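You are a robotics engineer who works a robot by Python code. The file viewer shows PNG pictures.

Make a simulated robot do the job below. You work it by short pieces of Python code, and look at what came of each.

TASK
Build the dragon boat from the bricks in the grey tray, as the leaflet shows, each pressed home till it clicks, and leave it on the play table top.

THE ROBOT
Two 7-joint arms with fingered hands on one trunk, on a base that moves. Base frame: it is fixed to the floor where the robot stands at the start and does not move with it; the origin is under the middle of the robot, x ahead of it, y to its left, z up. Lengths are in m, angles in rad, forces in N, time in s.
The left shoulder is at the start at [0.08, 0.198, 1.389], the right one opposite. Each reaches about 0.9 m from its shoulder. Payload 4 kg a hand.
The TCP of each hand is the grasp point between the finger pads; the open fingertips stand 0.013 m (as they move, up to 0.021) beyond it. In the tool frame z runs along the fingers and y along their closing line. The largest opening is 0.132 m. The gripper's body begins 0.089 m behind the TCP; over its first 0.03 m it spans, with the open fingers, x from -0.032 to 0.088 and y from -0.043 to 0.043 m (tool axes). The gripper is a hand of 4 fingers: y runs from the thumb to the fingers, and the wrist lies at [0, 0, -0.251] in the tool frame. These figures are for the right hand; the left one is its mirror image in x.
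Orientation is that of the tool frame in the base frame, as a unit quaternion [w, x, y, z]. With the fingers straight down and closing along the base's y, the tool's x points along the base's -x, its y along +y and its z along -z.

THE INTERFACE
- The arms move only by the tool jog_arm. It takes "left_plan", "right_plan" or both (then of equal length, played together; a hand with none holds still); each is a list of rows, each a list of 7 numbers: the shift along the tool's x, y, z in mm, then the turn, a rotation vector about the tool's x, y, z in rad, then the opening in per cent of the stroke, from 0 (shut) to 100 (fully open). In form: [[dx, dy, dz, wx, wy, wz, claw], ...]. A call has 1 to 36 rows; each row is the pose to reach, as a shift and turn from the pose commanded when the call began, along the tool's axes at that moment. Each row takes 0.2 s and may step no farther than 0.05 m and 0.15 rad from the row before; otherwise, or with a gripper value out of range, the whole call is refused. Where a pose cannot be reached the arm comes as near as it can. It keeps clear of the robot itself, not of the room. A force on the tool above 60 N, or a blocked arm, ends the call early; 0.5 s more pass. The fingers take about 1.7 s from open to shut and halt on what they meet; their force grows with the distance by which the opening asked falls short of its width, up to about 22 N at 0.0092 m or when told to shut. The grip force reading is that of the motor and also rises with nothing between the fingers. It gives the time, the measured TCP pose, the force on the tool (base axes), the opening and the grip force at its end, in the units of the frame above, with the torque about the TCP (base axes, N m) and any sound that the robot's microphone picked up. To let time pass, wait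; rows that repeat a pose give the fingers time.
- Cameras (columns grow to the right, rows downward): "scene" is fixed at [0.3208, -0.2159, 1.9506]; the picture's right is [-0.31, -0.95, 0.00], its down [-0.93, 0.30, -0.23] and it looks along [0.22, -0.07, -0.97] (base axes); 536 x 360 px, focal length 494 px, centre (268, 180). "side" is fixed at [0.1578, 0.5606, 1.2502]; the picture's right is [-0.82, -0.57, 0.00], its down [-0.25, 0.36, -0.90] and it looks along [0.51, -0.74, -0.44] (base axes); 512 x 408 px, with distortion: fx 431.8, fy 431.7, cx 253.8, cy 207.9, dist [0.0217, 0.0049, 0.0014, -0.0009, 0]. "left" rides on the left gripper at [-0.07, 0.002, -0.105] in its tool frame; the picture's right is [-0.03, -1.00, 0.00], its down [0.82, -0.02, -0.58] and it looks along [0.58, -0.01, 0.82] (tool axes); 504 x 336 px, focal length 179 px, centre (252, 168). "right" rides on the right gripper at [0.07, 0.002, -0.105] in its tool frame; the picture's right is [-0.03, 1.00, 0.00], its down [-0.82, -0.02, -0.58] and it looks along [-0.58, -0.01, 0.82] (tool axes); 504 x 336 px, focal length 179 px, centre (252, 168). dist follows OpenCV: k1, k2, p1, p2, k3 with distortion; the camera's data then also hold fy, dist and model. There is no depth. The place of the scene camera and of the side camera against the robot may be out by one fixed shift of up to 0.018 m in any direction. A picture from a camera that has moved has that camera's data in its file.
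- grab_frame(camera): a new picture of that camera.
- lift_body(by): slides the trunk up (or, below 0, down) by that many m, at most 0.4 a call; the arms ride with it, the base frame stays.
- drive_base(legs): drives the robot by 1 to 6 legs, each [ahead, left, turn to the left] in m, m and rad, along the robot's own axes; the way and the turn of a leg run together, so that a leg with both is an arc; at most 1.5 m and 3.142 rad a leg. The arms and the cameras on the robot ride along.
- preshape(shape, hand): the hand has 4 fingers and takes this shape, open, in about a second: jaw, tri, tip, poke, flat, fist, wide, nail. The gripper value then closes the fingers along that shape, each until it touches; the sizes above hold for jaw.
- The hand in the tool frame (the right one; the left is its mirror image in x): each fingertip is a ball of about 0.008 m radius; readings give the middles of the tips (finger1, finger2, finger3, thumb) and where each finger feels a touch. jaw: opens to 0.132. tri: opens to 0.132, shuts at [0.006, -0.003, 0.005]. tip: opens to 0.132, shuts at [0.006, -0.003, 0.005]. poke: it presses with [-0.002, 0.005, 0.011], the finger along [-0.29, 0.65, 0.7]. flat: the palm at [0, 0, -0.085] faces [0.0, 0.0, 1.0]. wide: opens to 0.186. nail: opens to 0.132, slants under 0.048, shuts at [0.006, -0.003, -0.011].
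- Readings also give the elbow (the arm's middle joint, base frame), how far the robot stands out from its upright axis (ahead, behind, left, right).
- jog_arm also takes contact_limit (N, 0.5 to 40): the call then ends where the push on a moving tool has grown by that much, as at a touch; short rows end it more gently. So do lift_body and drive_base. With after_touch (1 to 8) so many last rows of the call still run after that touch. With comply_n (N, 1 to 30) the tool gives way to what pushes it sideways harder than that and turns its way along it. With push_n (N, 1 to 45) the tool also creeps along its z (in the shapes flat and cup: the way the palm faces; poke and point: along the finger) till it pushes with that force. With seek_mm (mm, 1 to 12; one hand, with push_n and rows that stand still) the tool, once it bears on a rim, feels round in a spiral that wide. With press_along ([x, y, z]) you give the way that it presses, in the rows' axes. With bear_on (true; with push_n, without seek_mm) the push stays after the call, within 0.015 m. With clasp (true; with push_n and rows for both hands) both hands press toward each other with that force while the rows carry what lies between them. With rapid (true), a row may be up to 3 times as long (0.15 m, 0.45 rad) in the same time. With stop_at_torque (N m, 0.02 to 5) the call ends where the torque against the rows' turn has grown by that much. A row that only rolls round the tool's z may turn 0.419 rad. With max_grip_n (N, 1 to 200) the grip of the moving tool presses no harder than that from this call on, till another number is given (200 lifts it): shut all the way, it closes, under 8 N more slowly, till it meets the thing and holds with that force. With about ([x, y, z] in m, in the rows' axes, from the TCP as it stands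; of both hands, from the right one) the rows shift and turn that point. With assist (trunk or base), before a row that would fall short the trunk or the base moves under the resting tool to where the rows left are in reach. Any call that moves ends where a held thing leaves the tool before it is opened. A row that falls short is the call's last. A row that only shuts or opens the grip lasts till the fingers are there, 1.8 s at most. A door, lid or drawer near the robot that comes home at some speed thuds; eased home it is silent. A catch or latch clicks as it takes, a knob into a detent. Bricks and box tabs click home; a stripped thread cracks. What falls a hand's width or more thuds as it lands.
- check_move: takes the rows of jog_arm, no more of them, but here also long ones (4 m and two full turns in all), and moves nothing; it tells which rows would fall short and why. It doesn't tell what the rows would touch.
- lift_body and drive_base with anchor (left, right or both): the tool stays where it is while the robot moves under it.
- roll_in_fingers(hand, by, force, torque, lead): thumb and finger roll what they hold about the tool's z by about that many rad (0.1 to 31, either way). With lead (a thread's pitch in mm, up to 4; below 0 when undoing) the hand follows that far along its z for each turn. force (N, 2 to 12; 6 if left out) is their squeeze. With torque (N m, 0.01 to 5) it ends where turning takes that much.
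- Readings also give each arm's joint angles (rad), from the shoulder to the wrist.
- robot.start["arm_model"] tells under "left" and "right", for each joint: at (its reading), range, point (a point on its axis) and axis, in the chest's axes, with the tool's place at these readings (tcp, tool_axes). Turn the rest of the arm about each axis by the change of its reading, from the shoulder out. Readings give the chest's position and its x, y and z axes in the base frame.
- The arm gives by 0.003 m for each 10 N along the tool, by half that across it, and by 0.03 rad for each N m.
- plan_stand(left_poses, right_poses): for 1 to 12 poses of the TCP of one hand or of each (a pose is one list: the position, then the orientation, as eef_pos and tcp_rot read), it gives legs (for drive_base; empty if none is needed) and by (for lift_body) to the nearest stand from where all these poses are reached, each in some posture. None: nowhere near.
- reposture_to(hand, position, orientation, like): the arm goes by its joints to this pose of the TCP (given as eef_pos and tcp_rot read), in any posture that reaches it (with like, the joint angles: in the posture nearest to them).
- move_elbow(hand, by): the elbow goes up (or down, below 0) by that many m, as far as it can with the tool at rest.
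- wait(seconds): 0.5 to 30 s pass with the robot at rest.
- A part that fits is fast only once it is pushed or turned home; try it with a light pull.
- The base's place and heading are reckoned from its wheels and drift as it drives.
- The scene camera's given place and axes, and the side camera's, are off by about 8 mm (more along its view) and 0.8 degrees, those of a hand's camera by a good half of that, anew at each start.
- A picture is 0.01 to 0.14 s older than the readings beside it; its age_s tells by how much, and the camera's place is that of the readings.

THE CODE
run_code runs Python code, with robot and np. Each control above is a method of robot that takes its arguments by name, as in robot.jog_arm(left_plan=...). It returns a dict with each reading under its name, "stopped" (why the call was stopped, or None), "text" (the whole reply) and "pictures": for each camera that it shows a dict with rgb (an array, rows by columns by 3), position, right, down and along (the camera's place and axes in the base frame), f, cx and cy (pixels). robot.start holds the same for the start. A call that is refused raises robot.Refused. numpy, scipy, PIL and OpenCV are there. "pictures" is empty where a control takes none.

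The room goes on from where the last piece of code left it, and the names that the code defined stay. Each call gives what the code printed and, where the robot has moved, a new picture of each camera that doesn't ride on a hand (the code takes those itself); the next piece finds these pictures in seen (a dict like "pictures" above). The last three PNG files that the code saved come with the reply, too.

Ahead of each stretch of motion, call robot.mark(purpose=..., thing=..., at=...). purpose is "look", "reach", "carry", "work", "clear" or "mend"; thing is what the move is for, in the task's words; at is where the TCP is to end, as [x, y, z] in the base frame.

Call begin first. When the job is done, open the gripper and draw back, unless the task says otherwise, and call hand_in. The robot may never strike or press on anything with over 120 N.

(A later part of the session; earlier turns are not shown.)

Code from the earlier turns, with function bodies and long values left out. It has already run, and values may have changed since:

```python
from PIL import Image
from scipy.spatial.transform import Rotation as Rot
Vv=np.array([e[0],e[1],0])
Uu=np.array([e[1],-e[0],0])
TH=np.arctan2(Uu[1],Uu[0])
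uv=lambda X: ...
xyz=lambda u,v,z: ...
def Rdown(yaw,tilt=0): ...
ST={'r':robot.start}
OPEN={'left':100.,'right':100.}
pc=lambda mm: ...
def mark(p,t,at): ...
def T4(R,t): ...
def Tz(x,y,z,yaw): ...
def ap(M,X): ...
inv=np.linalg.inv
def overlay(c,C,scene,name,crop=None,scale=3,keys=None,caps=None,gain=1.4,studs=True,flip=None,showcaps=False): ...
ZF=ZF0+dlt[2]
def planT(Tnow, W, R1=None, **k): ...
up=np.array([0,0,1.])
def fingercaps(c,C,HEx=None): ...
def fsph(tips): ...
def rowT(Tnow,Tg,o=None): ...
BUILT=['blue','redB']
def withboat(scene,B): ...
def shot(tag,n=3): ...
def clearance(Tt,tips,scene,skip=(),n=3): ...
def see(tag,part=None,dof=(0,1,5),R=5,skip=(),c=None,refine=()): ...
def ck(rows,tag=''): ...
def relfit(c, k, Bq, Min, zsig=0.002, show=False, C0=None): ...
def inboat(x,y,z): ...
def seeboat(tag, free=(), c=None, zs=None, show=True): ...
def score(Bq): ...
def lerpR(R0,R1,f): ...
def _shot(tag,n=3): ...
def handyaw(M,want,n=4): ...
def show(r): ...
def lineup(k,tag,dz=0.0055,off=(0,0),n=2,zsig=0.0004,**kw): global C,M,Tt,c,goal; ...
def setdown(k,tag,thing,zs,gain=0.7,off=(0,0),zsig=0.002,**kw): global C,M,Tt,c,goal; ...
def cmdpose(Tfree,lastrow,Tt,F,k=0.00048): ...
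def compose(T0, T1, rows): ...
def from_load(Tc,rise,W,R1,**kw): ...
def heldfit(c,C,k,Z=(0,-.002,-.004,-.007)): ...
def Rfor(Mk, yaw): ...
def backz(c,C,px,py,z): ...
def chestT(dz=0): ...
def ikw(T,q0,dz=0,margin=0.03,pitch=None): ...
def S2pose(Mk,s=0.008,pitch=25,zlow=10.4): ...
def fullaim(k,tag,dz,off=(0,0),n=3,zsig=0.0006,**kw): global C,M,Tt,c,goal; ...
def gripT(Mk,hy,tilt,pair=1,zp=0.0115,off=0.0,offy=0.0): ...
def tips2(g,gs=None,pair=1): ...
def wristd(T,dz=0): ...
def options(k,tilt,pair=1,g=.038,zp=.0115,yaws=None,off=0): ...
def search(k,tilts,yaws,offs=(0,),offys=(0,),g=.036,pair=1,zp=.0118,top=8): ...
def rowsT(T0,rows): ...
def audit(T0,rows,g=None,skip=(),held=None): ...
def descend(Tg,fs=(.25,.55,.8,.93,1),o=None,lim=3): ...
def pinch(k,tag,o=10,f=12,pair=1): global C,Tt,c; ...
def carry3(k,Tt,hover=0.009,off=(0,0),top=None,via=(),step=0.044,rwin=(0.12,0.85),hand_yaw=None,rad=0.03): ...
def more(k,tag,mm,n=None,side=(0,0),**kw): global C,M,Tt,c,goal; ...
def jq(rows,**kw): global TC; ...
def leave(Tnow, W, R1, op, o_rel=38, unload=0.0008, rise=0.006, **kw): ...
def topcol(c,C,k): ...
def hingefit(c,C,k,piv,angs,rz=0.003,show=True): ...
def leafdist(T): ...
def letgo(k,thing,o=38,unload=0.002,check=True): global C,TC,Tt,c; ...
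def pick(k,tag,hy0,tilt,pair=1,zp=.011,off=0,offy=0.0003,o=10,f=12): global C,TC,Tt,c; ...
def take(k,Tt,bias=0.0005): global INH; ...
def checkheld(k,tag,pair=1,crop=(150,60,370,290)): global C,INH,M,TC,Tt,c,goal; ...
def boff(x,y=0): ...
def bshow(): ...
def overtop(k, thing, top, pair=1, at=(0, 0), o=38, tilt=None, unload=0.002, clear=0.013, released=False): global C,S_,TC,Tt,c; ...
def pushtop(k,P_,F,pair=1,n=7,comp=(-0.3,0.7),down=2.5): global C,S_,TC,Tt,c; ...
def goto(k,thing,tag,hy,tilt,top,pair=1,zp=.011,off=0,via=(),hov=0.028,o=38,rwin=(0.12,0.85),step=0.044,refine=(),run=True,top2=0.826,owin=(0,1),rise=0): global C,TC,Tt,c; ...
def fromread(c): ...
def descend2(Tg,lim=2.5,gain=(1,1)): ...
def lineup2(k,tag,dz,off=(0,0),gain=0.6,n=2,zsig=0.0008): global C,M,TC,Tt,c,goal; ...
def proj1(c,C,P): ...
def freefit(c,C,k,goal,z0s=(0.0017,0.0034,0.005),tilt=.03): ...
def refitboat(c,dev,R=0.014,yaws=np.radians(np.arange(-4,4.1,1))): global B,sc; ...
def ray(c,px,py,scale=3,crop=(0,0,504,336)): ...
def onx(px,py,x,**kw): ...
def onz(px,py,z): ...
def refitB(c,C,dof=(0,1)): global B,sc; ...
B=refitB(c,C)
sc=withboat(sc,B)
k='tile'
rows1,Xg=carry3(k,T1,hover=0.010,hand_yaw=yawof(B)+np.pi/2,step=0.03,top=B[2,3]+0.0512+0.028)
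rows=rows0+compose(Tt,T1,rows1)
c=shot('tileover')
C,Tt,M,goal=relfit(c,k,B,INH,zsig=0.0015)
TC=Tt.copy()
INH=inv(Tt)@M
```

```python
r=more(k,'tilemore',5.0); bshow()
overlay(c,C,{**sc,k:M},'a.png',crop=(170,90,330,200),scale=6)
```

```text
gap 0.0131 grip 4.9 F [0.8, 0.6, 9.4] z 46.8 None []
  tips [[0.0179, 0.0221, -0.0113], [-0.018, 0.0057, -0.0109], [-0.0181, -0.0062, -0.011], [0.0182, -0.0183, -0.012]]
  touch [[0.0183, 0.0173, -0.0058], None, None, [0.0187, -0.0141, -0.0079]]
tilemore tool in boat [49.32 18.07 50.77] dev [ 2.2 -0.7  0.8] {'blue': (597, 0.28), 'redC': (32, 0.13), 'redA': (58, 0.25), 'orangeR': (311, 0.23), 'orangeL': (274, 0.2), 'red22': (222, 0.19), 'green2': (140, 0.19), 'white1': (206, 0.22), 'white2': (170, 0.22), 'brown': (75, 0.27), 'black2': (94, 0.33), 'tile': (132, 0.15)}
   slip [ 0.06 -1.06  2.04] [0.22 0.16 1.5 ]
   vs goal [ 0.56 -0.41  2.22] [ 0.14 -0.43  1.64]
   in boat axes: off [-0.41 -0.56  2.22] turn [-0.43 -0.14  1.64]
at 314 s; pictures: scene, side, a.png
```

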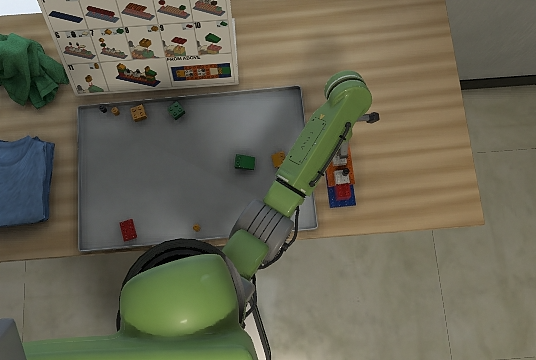

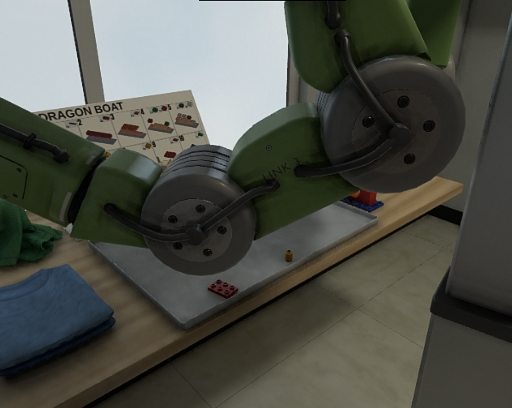

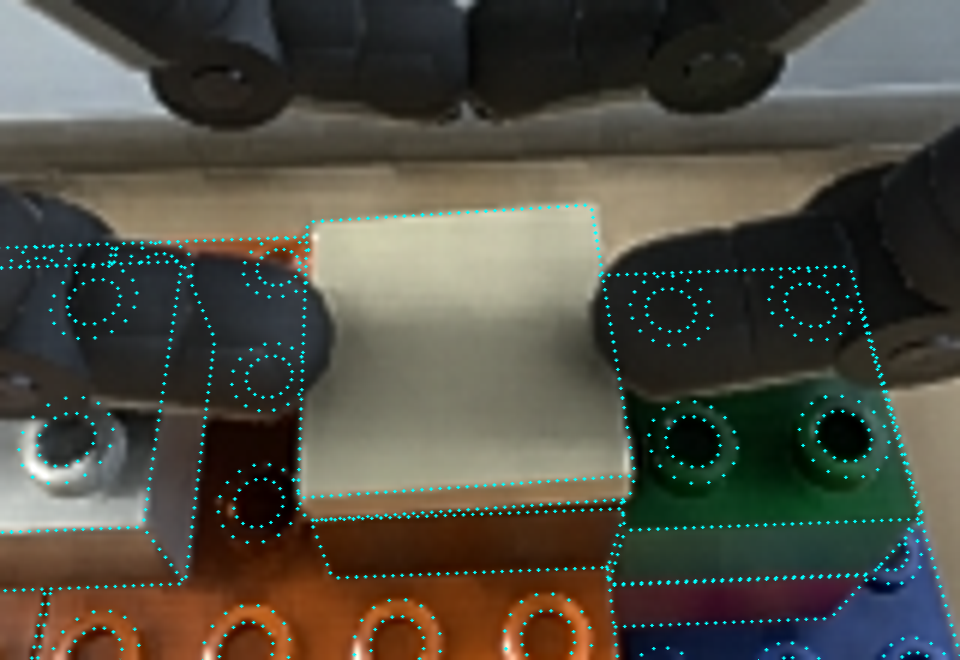

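```python
d=Tt[:3,:3].T@(-up)
r=jq([[0,0,0,0,0,0,0]]+[list(d*z)+[0,0,0,0] for z in (1.2,2.4,3.6,4.8)],max_grip_n=12)
c=shot('tilemore2'); C,Tt,M,goal=relfit(c,k,B,inv(Tt)@M); bshow()
overlay(c,C,{**sc,k:M},'a.png',crop=(170,90,330,200),scale=6)
```

```text
gap 0.0132 grip 11.7 F [-0.9, 1.3, 14.3] z 43.8 None ['heard: click']
  tips [[0.0188, 0.0219, -0.012], [-0.0177, 0.0048, -0.0118], [-0.0179, -0.0064, -0.013], [0.0177, -0.019, -0.0128]]
  touch [[0.0174, 0.0174, -0.0064], None, None, [0.0169, -0.0154, -0.0061]]
tilemore2 tool in boat [48.87 18.06 48.85] dev [ 2.6 -0.7  0.8] {'blue': (588, 0.28), 'redC': (39, 0.16), 'redA': (58, 0.28), 'orangeR': (309, 0.21), 'orangeL': (284, 0.19), 'red22': (228, 0.16), 'green2': (139, 0.18), 'white1': (198, 0.22), 'white2': (152, 0.22), 'brown': (77, 0.13), 'black2': (95, 0.34), 'tile': (134, 0.12)}
   slip [0.03 0.9  0.7 ] [ 0.04 -0.04 -1.25]
   vs goal [ 0.55 -0.    1.06] [ 0.24 -0.67  0.3 ]
   in boat axes: off [-0.   -0.55  1.06] turn [-0.67 -0.24  0.3 ]
at 315 s; pictures: scene, side, a.png
```

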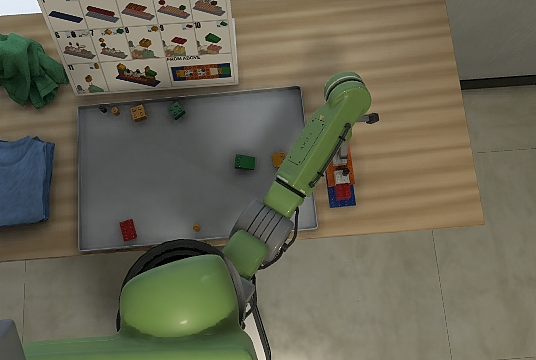

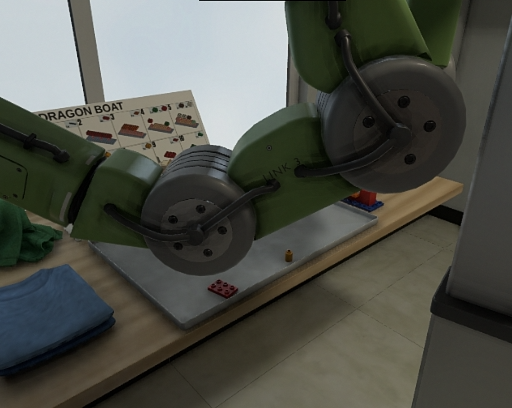

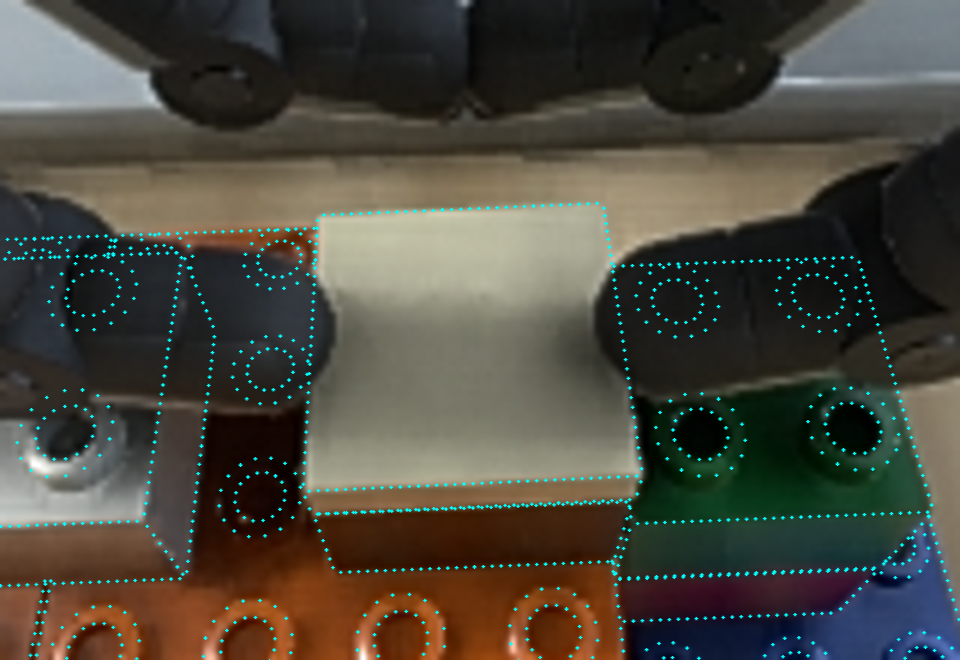

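```python
BUILT.append('tile'); sc=withboat(sc,B)
print(np.round(B[:3,:3].T@(TC[:3,3]-Tt[:3,3])*1000,1))
T1=Tz(0,0,0.0012,0)@Tt; mark('clear','tile',T1[:3,3]+up*0.05)
r=jq([rowT(TC,T1),rowT(TC,T1,pc(38))])
c,C,Tt,S_=seeboat('tilefree',['tile'],zs=(0,0.0015)); TC=Tt.copy()
overlay(c,C,sc,'a.png',crop=(130,40,390,260),scale=4)
```

```text
[-0.1  0.4 -7.4]
gap 0.0384 grip 0.1 F [1.0, 0.1, 0.0] z 45.6 None []
  tips [[0.0183, 0.0289, -0.0107], [-0.0178, 0.0269, -0.0094], [-0.0172, -0.027, -0.0105], [0.0178, -0.0274, -0.0101]]
  touch None
tilefree tool in boat [48.62 18.32 49.76] dev [ 2.5 -0.4  0.7] {'blue': (591, 0.29), 'redC': (32, 0.13), 'redA': (58, 0.22), 'orangeR': (306, 0.22), 'orangeL': (310, 0.21), 'red22': (221, 0.18), 'green2': (145, 0.16), 'white1': (196, 0.17), 'white2': (155, 0.23), 'brown': (76, 0.16), 'black2': (95, 0.36), 'tile': (167, 0.12)}
   tile vs slot [-0.01 -0.59  1.28] [-0.62 -0.06  0.34]
at 317 s; pictures: scene, side, a.png
```

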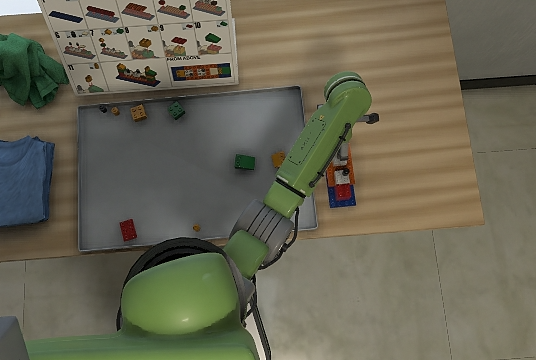

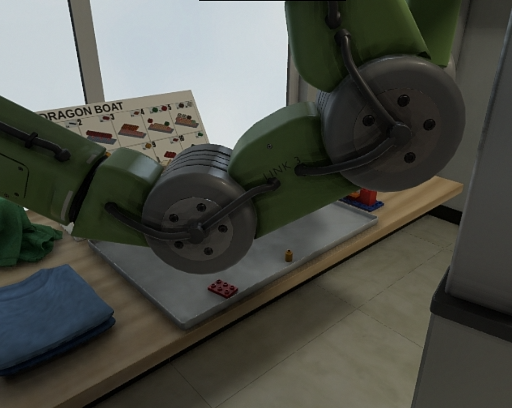

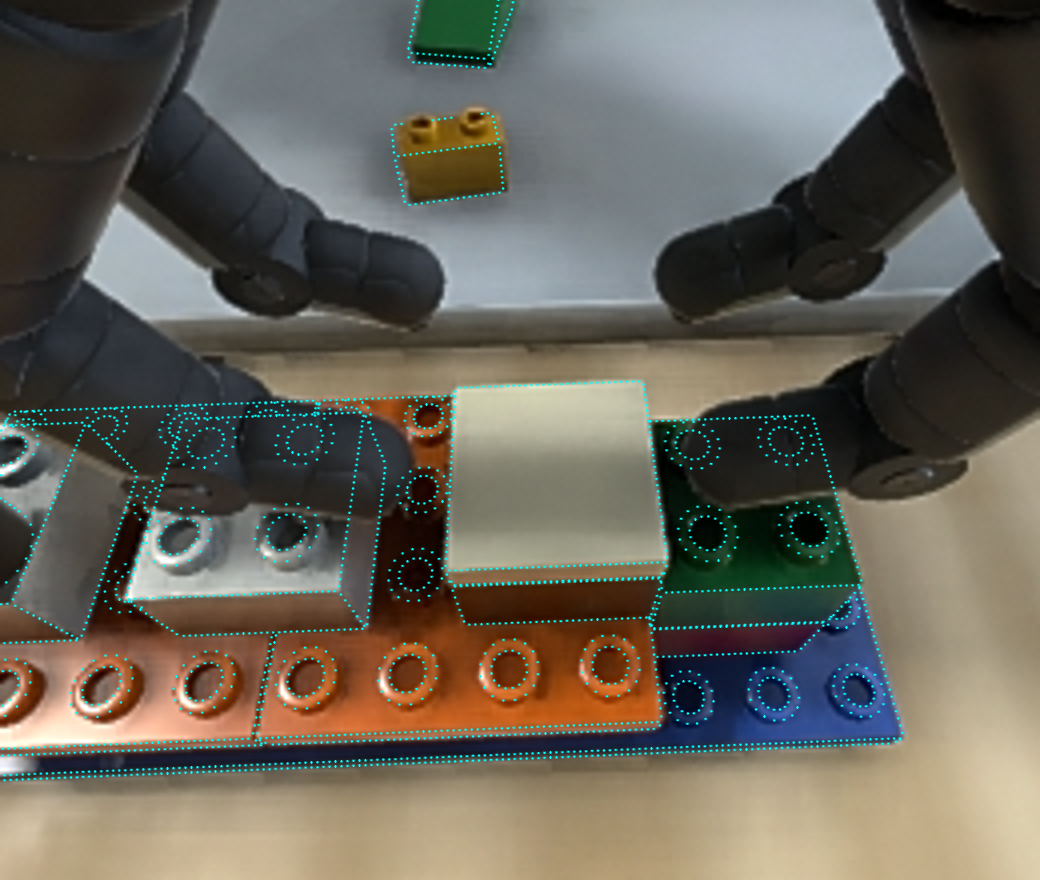

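```python
X_,r_=fsph(tips2(.020)); m=(X_[:,0]<0)&(X_[:,1]<0)&(X_[:,2]>-.04); print(np.round(np.c_[X_[m],r_[m]]*1000,1))
def gripR(Mk,hy,tilt,roll,pair,zp,off=0,offy=0):
    R=Rdown(hy,np.radians(tilt))@Rot.from_euler('x',roll,degrees=True).as_matrix(); h=np.array([np.cos(hy),np.sin(hy),0]); s=np.array([-h[1],h[0],0])
    return T4(R,Mk[:3,3]+up*zp+h*off+s*offy-R@np.array([.018*pair,0,.005]))
k='black1'; res=[]
for yaw in (-3,0,3,6):
  for tilt in (-20,-15,-10,-5,0):
    for roll in (-8,-4,0,4,8):
      for zp in (.0135,.015):
        T=gripR(sc[k],TH+np.radians(yaw),tilt,roll,-1,zp,-0.0003,0.0007)
        a=clearance(T,tips2(.0195),sc,skip=(k,),n=2); res.append((min(a[0][1],a[1][1]),yaw,tilt,roll,zp,a))
for roll in (-8,-4,0,4,8):
    for x in sorted([x for x in res if x[3]==roll],reverse=True)[:4]: print(x)
```

```text
[[-18.  -18.    5.    8.6]
 [-18.  -20.8   2.4   9. ]
 [-18.  -23.6  -0.3   9.3]
 [-18.  -26.4  -2.9   9.7]
 [-18.  -29.2  -5.5  10.1]
 [-18.  -32.   -8.1  10.4]
 [-18.  -34.8 -10.8  10.8]
 [-18.  -34.8 -10.8  10.8]
 [-18.  -36.5 -16.5  11.2]
 [-18.  -38.1 -22.2  11.5]
 [-18.  -39.8 -28.   11.9]
 [-18.  -41.5 -33.7  12.3]
 [-18.  -43.2 -39.4  12.6]]
(-2.9, 6, -5, -8, 0.015, [('rim', -2.9), ('yround1', -2.9)])
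(-2.9, 3, -20, -8, 0.015, [('yround1', -2.9), ('rim', -2.4)])
(-3.1, 6, -10, -8, 0.015, [('rim', -3.1), ('yround1', -2.4)])
(-3.2, 3, -20, -8, 0.0135, [('rim', -3.2), ('yround1', -3.1)])
(-2.0, 3, -20, -4, 0.015, [('yround1', -2.0), ('rim', -1.9)])
(-2.5, 3, -15, -4, 0.015, [('yround1', -2.5), ('rim', -1.8)])
(-2.6, 6, 0, -4, 0.015, [('yround1', -2.6), ('rim', -2.5)])
(-2.6, 6, -5, -4, 0.015, [('rim', -2.6), ('yround1', -2.1)])
(-1.5, 3, -15, 0, 0.015, [('rim', -1.5), ('yround1', -1.4)])
(-1.7, 3, -20, 0, 0.015, [('rim', -1.7), ('yround1', -0.9)])
(-1.9, 3, -10, 0, 0.015, [('yround1', -1.9), ('rim', -1.3)])
(-2.1, 0, -20, 0, 0.015, [('yround1', -2.1), ('rim', -0.8)])
(-0.8, 0, -20, 4, 0.015, [('yround1', -0.8), ('rim', -0.6)])
(-1.1, 3, -5, 4, 0.015, [('yround1', -1.1), ('rim', -1.0)])
(-1.2, 3, -10, 4, 0.015, [('rim', -1.2), ('yround1', -0.6)])
(-1.2, 0, -15, 4, 0.015, [('yround1', -1.2), ('rim', -0.4)])
(-0.5, 0, -10, 8, 0.015, [('rim', -0.5), ('yround1', -0.5)])
(-0.6, 3, -5, 8, 0.015, [('rim', -0.6), ('yround1', -0.1)])
(-0.7, 3, 0, 8, 0.015, [('yround1', -0.7), ('rim', -0.4)])
(-0.7, 0, -15, 8, 0.015, [('rim', -0.7), ('yround1', -0.0)])
at 317 s; pictures: none, as the robot has not moved
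```

```python
dv=Tt[:3,:3].T@up
r=jq([list(dv*z)+[0,0,0,OPEN['right']] for z in (6,22,42,56,60)])
mark('reach','black round brick',sc['black1'][:3,3]+up*0.02)
r=robot.preshape(shape='jaw',hand='right'); ST['r']=r; OPEN['right']=100; show(r)
c=shot('jawup'); keep=dict(sc)
c,C,Tt=see('jawup',skip=tuple(BUILT),c=c,R=6); print('boat in tray frame'); Bq=refitB(c,C); TC=Tt.copy()
qn=np.array(r['right_joint angles'])
for tilt in (0,-5,-10,-15):
    T=gripR(sc['black1'],TH+np.radians(2),tilt,4,-1,.015)
    for dz in (0,-.04): 
        q,e=ikw(T,qn,dz); print(tilt,dz,np.round(q,2),round(e,3),round(wristd(T,dz),3),leafdist(T))
```

```text
gap 0.0384 grip 0.0 F [-1.0, 0.3, 0.2] z 106.0 None []
  tips [[0.0177, 0.0271, -0.0113], [-0.0178, 0.0269, -0.0094], [-0.0172, -0.027, -0.0105], [0.0178, -0.0274, -0.0101]]
  touch None
gap 0.1221 grip 0.1 F [0.8, 0.1, 0.8] z 105.7 None []
  tips [[0.0179, 0.0726, 0.0049], [-0.0178, 0.0733, 0.0048], [-0.018, -0.0733, 0.0056], [0.0185, -0.0718, 0.005]]
  touch None
pts 204 med|e| 0.162 inl 0.84
tool uv [ 0.7166 -0.3185] over floor 107.4 z [-0.0029  0.021  -0.9998] dev [ 1.  -1.   1.8]
boat in tray frame
boat shift (np.float64(4.126329547494484), np.float64(-0.002), np.float64(-0.001))
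0 0 [-0.34  0.81  0.06  0.57  2.53  1.78  1.54] 0.0 0.633 24
0 -0.04 [-0.34  0.73  0.16  0.7   2.42  1.99  1.42] 0.0 0.617 24
-5 0 [-0.32  1.14 -0.21  0.33  2.64  1.62  1.58] 0.012 0.65 25
-5 -0.04 [-0.32  0.9   0.05  0.55  2.48  1.97  1.42] 0.0 0.635 25
-10 0 [-0.3   1.14 -0.21  0.33  2.67  1.64  1.54] 0.083 0.669 25
-10 -0.04 [-0.3   1.21 -0.21  0.33  2.6   1.8   1.48] 0.024 0.653 25
-15 0 [-0.29  1.15 -0.21  0.33  2.69  1.66  1.51] 0.155 0.688 25
-15 -0.04 [-0.29  1.21 -0.21  0.33  2.62  1.82  1.45] 0.097 0.673 25
at 319 s; pictures: scene, side
```

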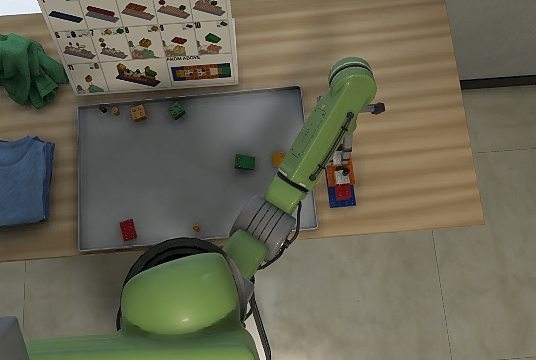

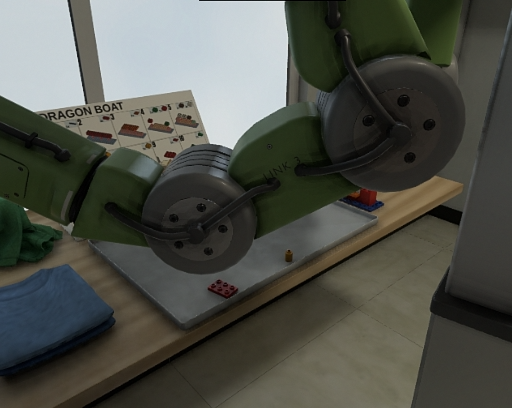

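```python
B=Bq; sc=withboat(sc,B); print(uv(B[:3,3]))
k='black1'
Tg=gripR(sc[k],TH+np.radians(3),0,5,-1,.015,-0.0003,0.0007); X=Tg[:3,3]+up*0.026; p=TC[:3,3]
W=[xyz(0.77,-0.1,0.872),[X[0],X[1],X[2]+0.03],X]
rows=planT(TC,W,Tg[:3,:3],op=pc(20),rwin=(0.05,0.8),owin=(0,0.6),rad=0.04,step=0.046)
audit(TC,rows); print('leaflet',min(leafdist(T) for T in rowsT(TC,rows)),leafdist(Tg))
ck(rows+[rowT(TC,Tg,pc(20))],'with grip')
for roll in (0,4,6,8):
    T=gripR(sc[k],TH+np.radians(3),0,roll,-1,.015,-0.0003,0.0007); print(roll,wristd(T),clearance(T,tips2(.0195),sc,skip=(k,),n=2))
```

```text
[ 0.6678 -0.337   0.7612]
17 rows; min wrist dist 0.443 clear ['-', '-', '-', '-', '-', '-', '-', '-', '-', '-', '-', '-', '-', '-', '-', 17.9, 12.4] ('black1', 12.4)
 every row is in reach
leaflet 38 25
with grip every row is in reach
0 0.624562373838577 [('yround1', -2.9), ('rim', -1.3)]
4 0.6322870683138019 [('yround1', -1.6), ('rim', -0.9)]
6 0.6364895612130143 [('yround1', -1.2), ('rim', -0.7)]
8 0.6409062934636973 [('yround1', -0.7), ('rim', -0.4)]
at 319 s; pictures: scene, side
```

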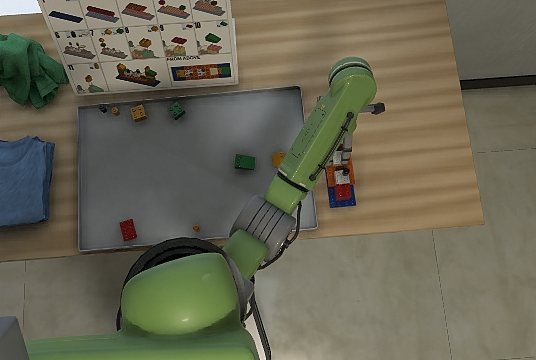

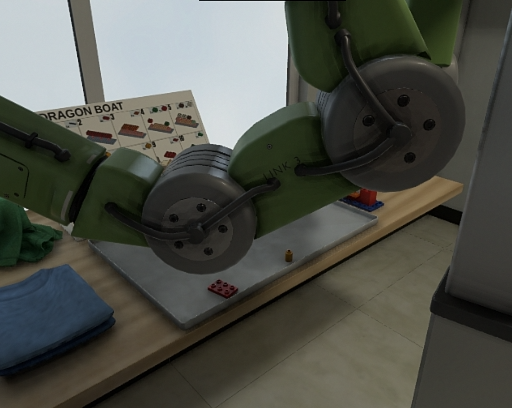

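```python
mark('reach','black round brick',Tg[:3,3]); r=jq(rows); print(r['right_joint angles'],r['chest position'])
c,C,Tt=see('b1hov','black1',dof=(0,1),refine=('yround1','yellow','green1')); TC=Tt.copy()
overlay(c,C,sc,'a.png',crop=(150,60,380,220),scale=5,caps=fingercaps(c,C))
Image.fromarray(np.clip((c['rgb'][110:200,190:330].astype(float)/255)**0.6*255,0,255).astype(np.uint8)[::-1,::-1]).resize((1260,810),Image.BICUBIC).save('b.png')
```

```text
gap 0.0199 grip 0.0 F [0.1, 0.6, 0.0] z 43.7 None []
  tips [[0.0181, 0.018, 0.0053], [-0.0183, 0.0177, 0.0049], [-0.0181, -0.0173, 0.0049], [0.0179, -0.0177, 0.0048]]
  touch None
[-0.347, 0.829, -0.066, 0.806, 2.416, 1.97, 1.429] [0.2724, 0.0797, 1.3073]
pts 592 med|e| 0.161 inl 0.91
yround1 moved [ 0. -0.  0.] [ 0.  0. -0.]
yellow moved [-0.14  0.07  0.  ] [0.   0.   0.24]
green1 moved [ 0.47 -0.14  0.  ] [0.   0.   0.13]
black1 moved [-0.83 -0.08  0.  ] [0. 0. 0.]
tool uv [0.8555 0.236 ] over floor 43.2 z [-0.0202 -0.0911 -0.9956] dev [ 1.5 -0.5 -1.4]
  in tool [-14.57   2.89  43.02] yaw 170.88
at 323 s; pictures: scene, side, a.png, b.png
```

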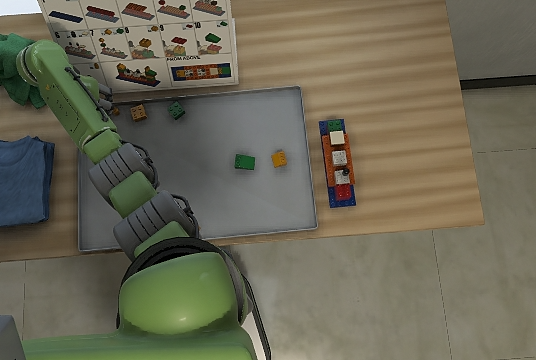

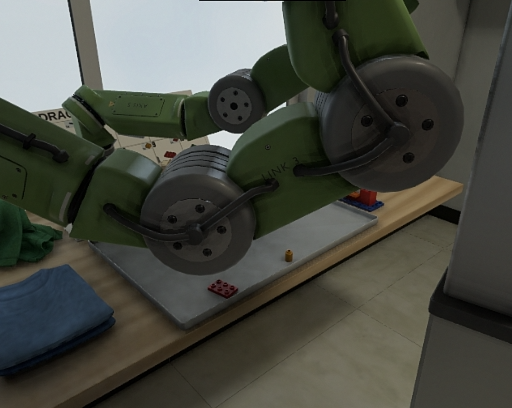

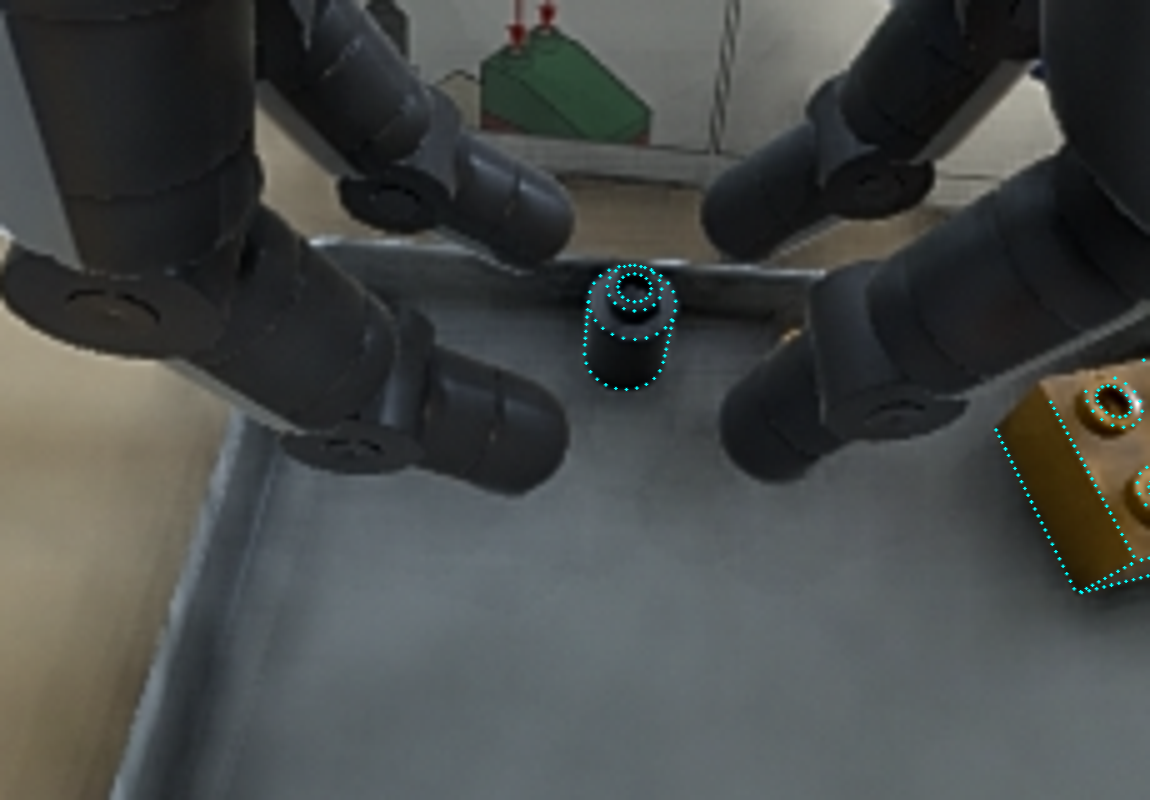

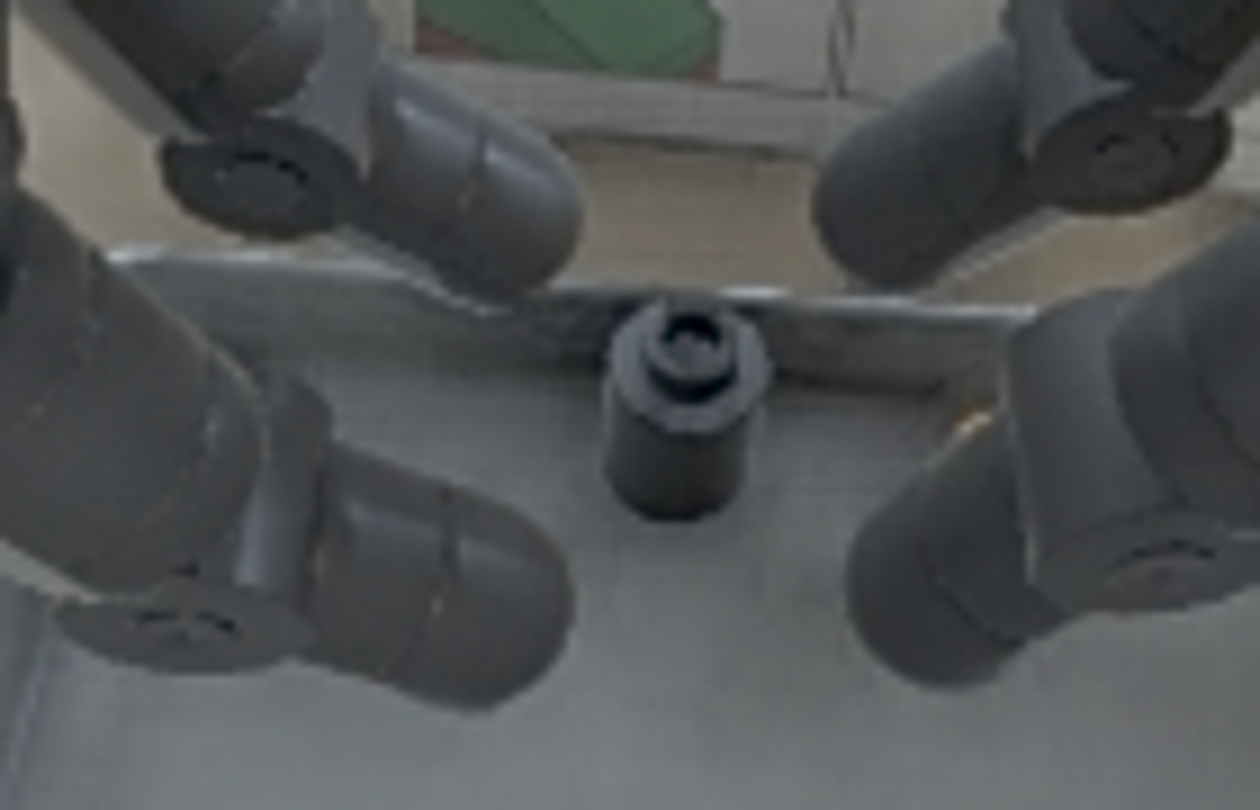

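```python
def onz2(px,py,z,scale=9,crop=(190,110,330,200)):
    o,d=ray(c,px,py,scale,crop); o=ap(Tt,o); d=Tt[:3,:3]@d; t=(z-o[2])/d[2]; return uv(o+t*d)
print('black1',uv(sc['black1'][:3,3]),'yround1',uv(sc['yround1'][:3,3]))
for p_ in ((800,378),(900,388),(560,360),(450,350)): print('foot',onz2(*p_,ZF))
for p_ in ((760,302),(950,316),(580,293),(250,262)): print('top',onz2(*p_,ZF+0.0135))
overlay(c,C,sc,'a.png',crop=(170,110,290,200),scale=9,keys=['yround1','black1'],gain=2.0)
```

```text
black1 [0.8699 0.2356 0.7646] yround1 [0.8596 0.2045 0.7646]
foot [0.8804 0.2213 0.7646]
foot [0.8799 0.2102 0.7646]
foot [0.8808 0.2478 0.7646]
foot [0.8812 0.2599 0.7646]
top [0.8809 0.2274 0.7781]
top [0.8807 0.2075 0.7781]
top [0.8806 0.246  0.7781]
top [0.8818 0.2797 0.7781]
at 323 s; pictures: a.png
```

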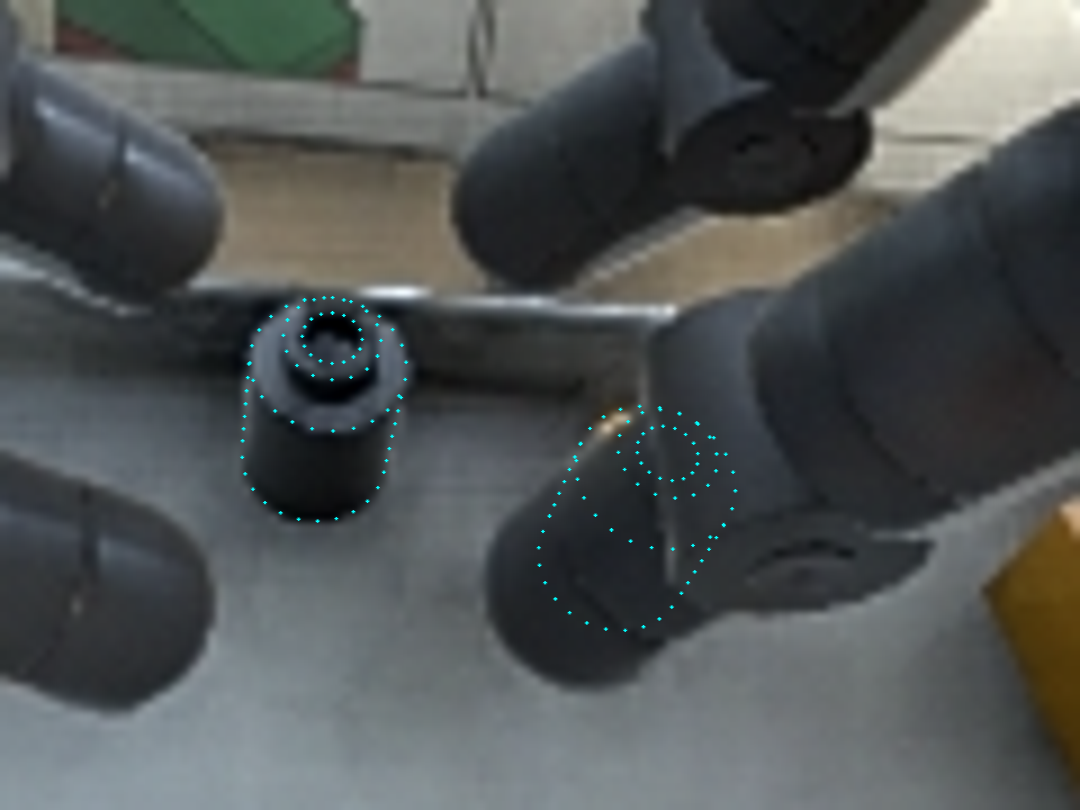

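```python
def rimdist(X):
    u,v,z=X@Uu,X@Vv,X[:,2]-ZF; best=np.full(len(X),9.)
    for s in (u-(0.8781+0.010*v),(0.5135+0.016*v)-u,v-0.297,-0.266-v):
        best=np.minimum(best,np.hypot(np.maximum(np.maximum(-s,s-0.004),0),np.maximum(z-0.0135,0)))
    return best
for yaw in (5,7,9,11):
    for roll in (2,5):
      for zp in (.0135,.0148):
        T=gripR(sc[k],TH+np.radians(yaw),0,roll,-1,zp,0,0.0005); print(yaw,roll,zp,clearance(T,tips2(.020),sc,skip=(k,),n=2),clearance(T,tips2(.013,0,-1),sc,skip=(k,),n=2),round(wristd(T),3))
```

```text
5 2 0.0135 [('yround1', -3.0), ('rim', 0.3)] [('yround1', -2.2), ('rim', 0.5)] 0.626
5 2 0.0148 [('yround1', -2.3), ('rim', 0.5)] [('yround1', -1.5), ('rim', 0.8)] 0.626
5 5 0.0135 [('yround1', -2.1), ('rim', 0.4)] [('yround1', -1.3), ('rim', 0.7)] 0.632
5 5 0.0148 [('yround1', -1.5), ('rim', 0.8)] [('yround1', -0.7), ('rim', 1.0)] 0.631
7 2 0.0135 [('yround1', -2.2), ('rim', -0.3)] [('yround1', -1.5), ('rim', -0.0)] 0.626
7 2 0.0148 [('yround1', -1.6), ('rim', -0.1)] [('yround1', -0.9), ('rim', 0.3)] 0.625
7 5 0.0135 [('yround1', -1.4), ('rim', -0.1)] [('yround1', -0.7), ('rim', 0.3)] 0.631
7 5 0.0148 [('yround1', -0.9), ('rim', 0.2)] [('yround1', -0.1), ('rim', 0.5)] 0.631
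9 2 0.0135 [('yround1', -1.4), ('rim', -1.0)] [('yround1', -0.8), ('rim', -0.6)] 0.625
9 2 0.0148 [('yround1', -0.8), ('rim', -0.7)] [('yround1', -0.2), ('rim', -0.1)] 0.625
9 5 0.0135 [('rim', -0.7), ('yround1', -0.7)] [('rim', -0.2), ('yround1', -0.1)] 0.63
9 5 0.0148 [('rim', -0.4), ('yround1', -0.2)] [('rim', 0.1), ('yround1', 0.5)] 0.63
11 2 0.0135 [('rim', -1.6), ('yround1', -0.6)] [('rim', -1.1), ('yround1', -0.1)] 0.625
11 2 0.0148 [('rim', -1.3), ('yround1', -0.0)] [('rim', -0.6), ('yround1', 0.5)] 0.624
11 5 0.0135 [('rim', -1.3), ('yround1', 0.0)] [('rim', -0.7), ('yround1', 0.6)] 0.629
11 5 0.0148 [('rim', -0.9), ('yround1', 0.5)] [('rim', -0.4), ('yround1', 1.1)] 0.629
at 323 s; pictures: none, as the robot has not moved
```

```python
Tg=gripR(sc[k],TH+np.radians(9),0,5,-1,.0148,0,0.0005)
Th=Tz(0,0,0.010,0)@Tg
r1=np.array(rowT(Tt,Th)); print(np.round(r1,3))
r=jq([list(r1[:6]*f)+[r1[6]] for f in (.3,.7,.95,1)])
c,C,Tt=see('b1mid','black1',dof=(0,1),refine=('yround1',)); TC=Tt.copy()
print('err in tool',np.round(rowT(Tt,Tg)[:6],3))
overlay(c,C,sc,'a.png',crop=(170,110,290,200),scale=9,keys=['yround1','black1'],gain=2.0)
```

```text
[ 3.574 -0.874 13.55  -0.006 -0.015 -0.107 15.152]
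gap 0.0199 grip 0.0 F [-0.5, 0.3, 0.1] z 31.5 None []
  tips [[0.0181, 0.018, 0.0053], [-0.0183, 0.0177, 0.0049], [-0.0181, -0.0173, 0.0049], [0.0179, -0.0177, 0.0048]]
  touch None
pts 538 med|e| 0.159 inl 0.90
yround1 moved [-0.27 -1.    0.  ] [ 0.  0. -0.]
black1 moved [-0.1   0.01  0.  ] [0. 0. 0.]
tool uv [0.8513 0.2337] over floor 30.3 z [-0.001  -0.0823 -0.9966] dev [ 1.3  0.2 -1.5]
  in tool [-18.39   1.45  30.32] yaw 176.96
err in tool [-0.568  0.732 10.467  0.005  0.004 -0.001]
at 324 s; pictures: scene, side, a.png
```

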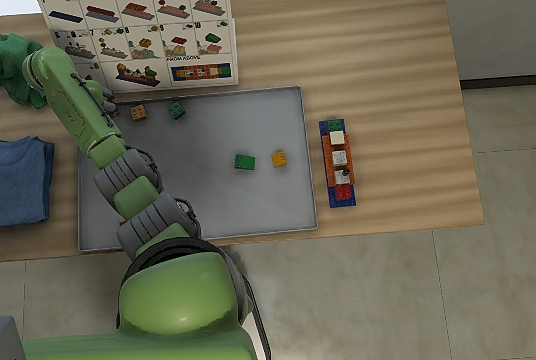

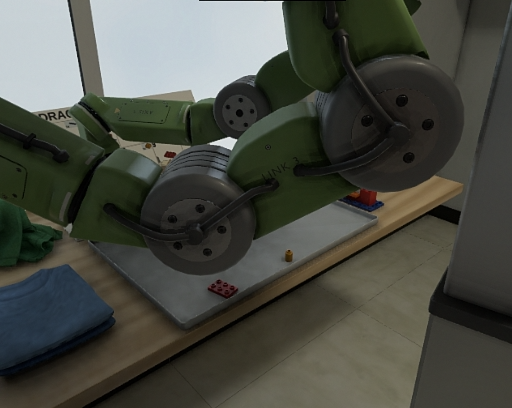

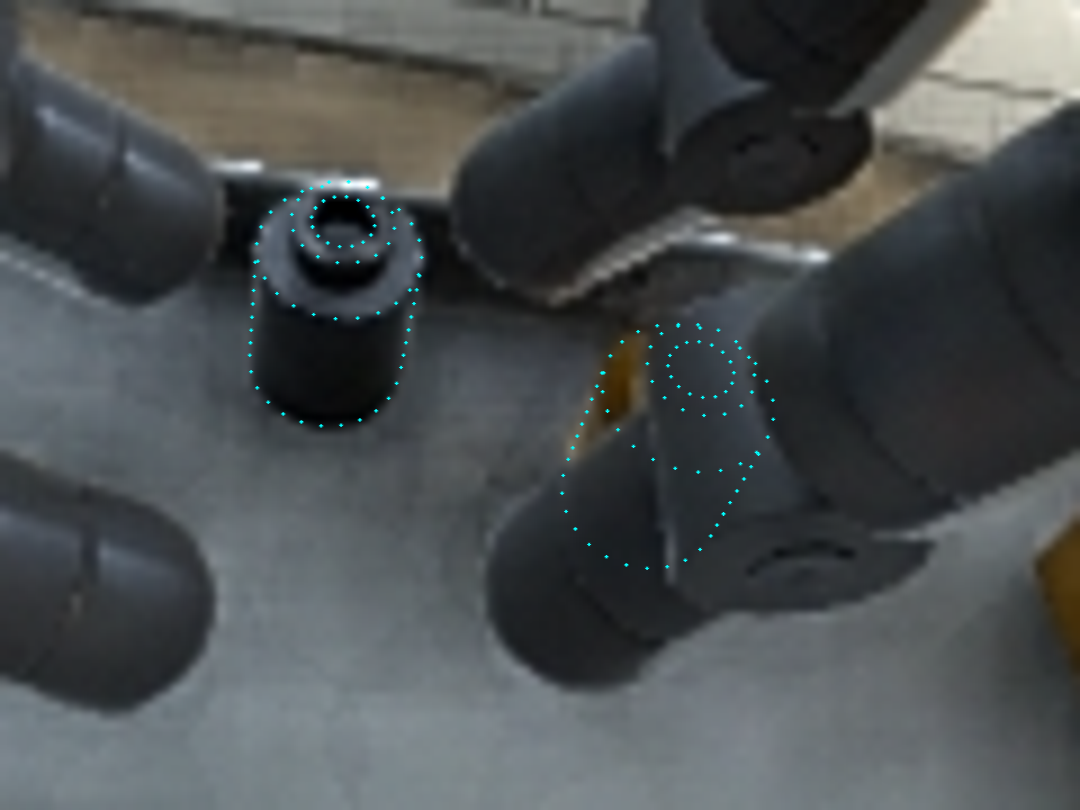

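```python
Tg=gripR(sc[k],TH+np.radians(9),0,5,-1,.0140,0,0.0003)
print(clearance(Tg,tips2(.020),sc,skip=(k,),n=2))
r1=np.array(rowT(Tt,Tg)); r1[3:6]=0; r1[0]*=0.6; print(np.round(r1,3))
r=jq([list(r1[:6]*f)+[r1[6]] for f in (.3,.6,.85,1)],contact_limit=2.5)
c,C,Tt=see('b1low','black1',dof=(0,1),refine=('yround1',)); TC=Tt.copy()
print('pivot in part frame (hand axes)',np.round((np.array([-.018,0,.005])-ap(inv(Tt),sc[k][:3,3]+up*0.014))*1000,2))
overlay(c,C,sc,'a.png',crop=(170,110,290,200),scale=9,keys=['yround1','black1'],gain=2.0)
```

```text
[('rim', -0.6), ('yround1', -0.2)]
[-0.279  0.606 11.28   0.     0.     0.    15.152]
gap 0.0199 grip 0.1 F [-0.5, -0.5, 0.3] z 19.1 None []
  tips [[0.0181, 0.018, 0.0053], [-0.0183, 0.0177, 0.0049], [-0.0181, -0.0173, 0.0049], [0.0179, -0.0177, 0.0048]]
  touch None
pts 462 med|e| 0.144 inl 0.89
yround1 moved [0.2  0.17 0.  ] [0.   0.   0.01]
black1 moved [-0.06 -0.01  0.  ] [0. 0. 0.]
tool uv [0.8514 0.2335] over floor 18.2 z [-0.0017 -0.0835 -0.9965] dev [ 1.8 -1.  -1.4]
  in tool [-18.34   0.74  18.26] yaw 176.90
pivot in part frame (hand axes) [0.39 0.43 0.69]
at 326 s; pictures: scene, side, a.png
```

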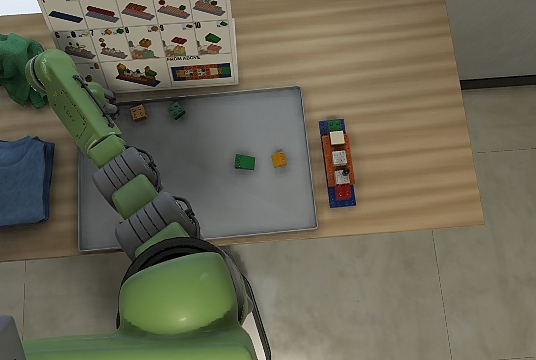

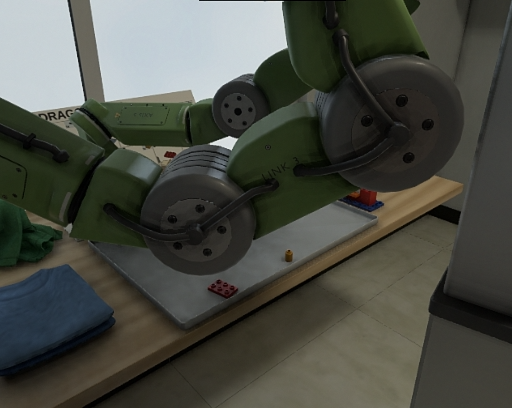

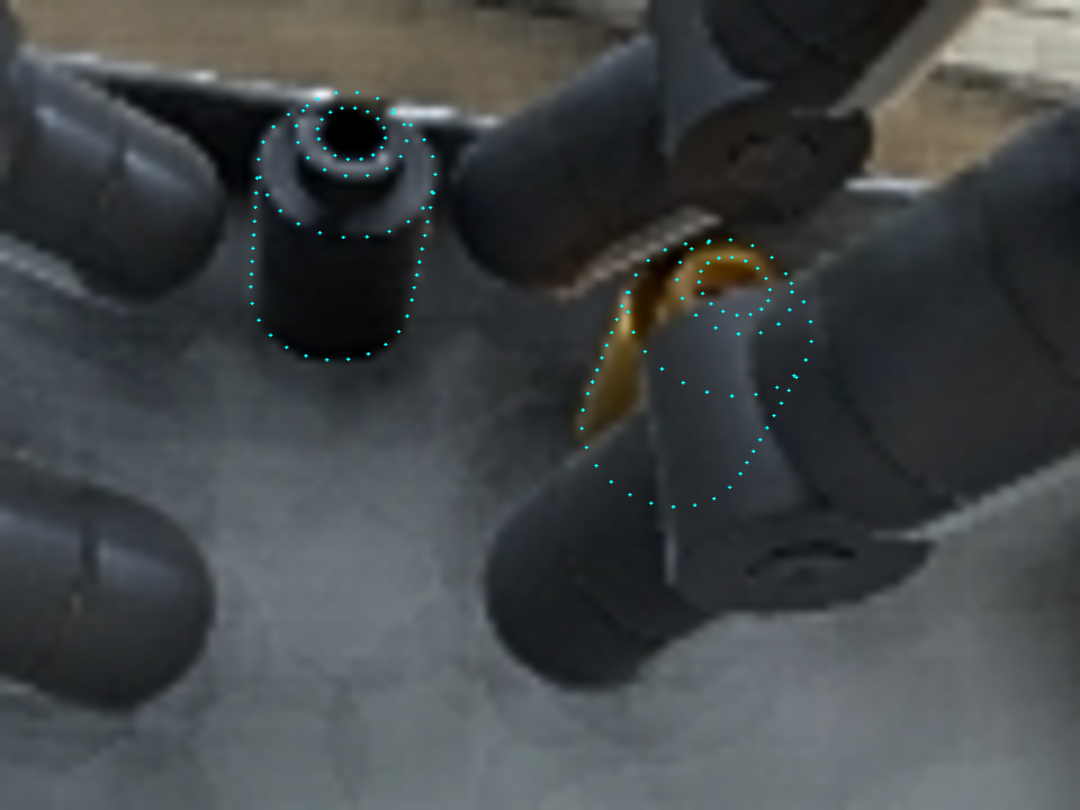

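```python
r=jq([[0,0,0,0,0,0,0]]*2,max_grip_n=9)
c,C,Tt=see('b1grip','black1',dof=(0,1,3,4),refine=('yround1',)); TC=Tt.copy()
print('pivot in part',np.round(ap(inv(sc[k])@Tt,[-.018,0,.005])*1000,1),'lean',np.round(np.degrees(np.arccos(sc[k][2,2])),1))
overlay(c,C,sc,'a.png',crop=(170,110,290,200),scale=9,keys=['yround1','black1'],gain=2.0)
```

```text
gap 0.0044 grip 9.1 F [0.6, 0.1, -0.3] z 19.4 None []
  tips [[0.0179, 0.0049, 0.0044], [-0.0184, 0.0142, 0.0055], [-0.0174, -0.0132, 0.0063], [0.0183, -0.006, 0.0038]]
  touch [None, [-0.0178, 0.0089, 0.0049], [-0.0175, -0.0075, 0.0041], None]
pts 434 med|e| 0.135 inl 0.88
yround1 moved [0. 0. 0.] [ 0.  0. -0.]
black1 moved [0.86 1.39 0.  ] [ 0.06  0.27 -0.  ]
tool uv [0.8517 0.2334] over floor 18.1 z [-0.0008 -0.084  -0.9965] dev [ 1.9 -1.1 -1.7]
  in tool [-18.85   2.24  18.07] yaw 176.86
pivot in part [-1.  -1.1 13.2] lean 0.3
at 327 s; pictures: scene, side, a.png
```

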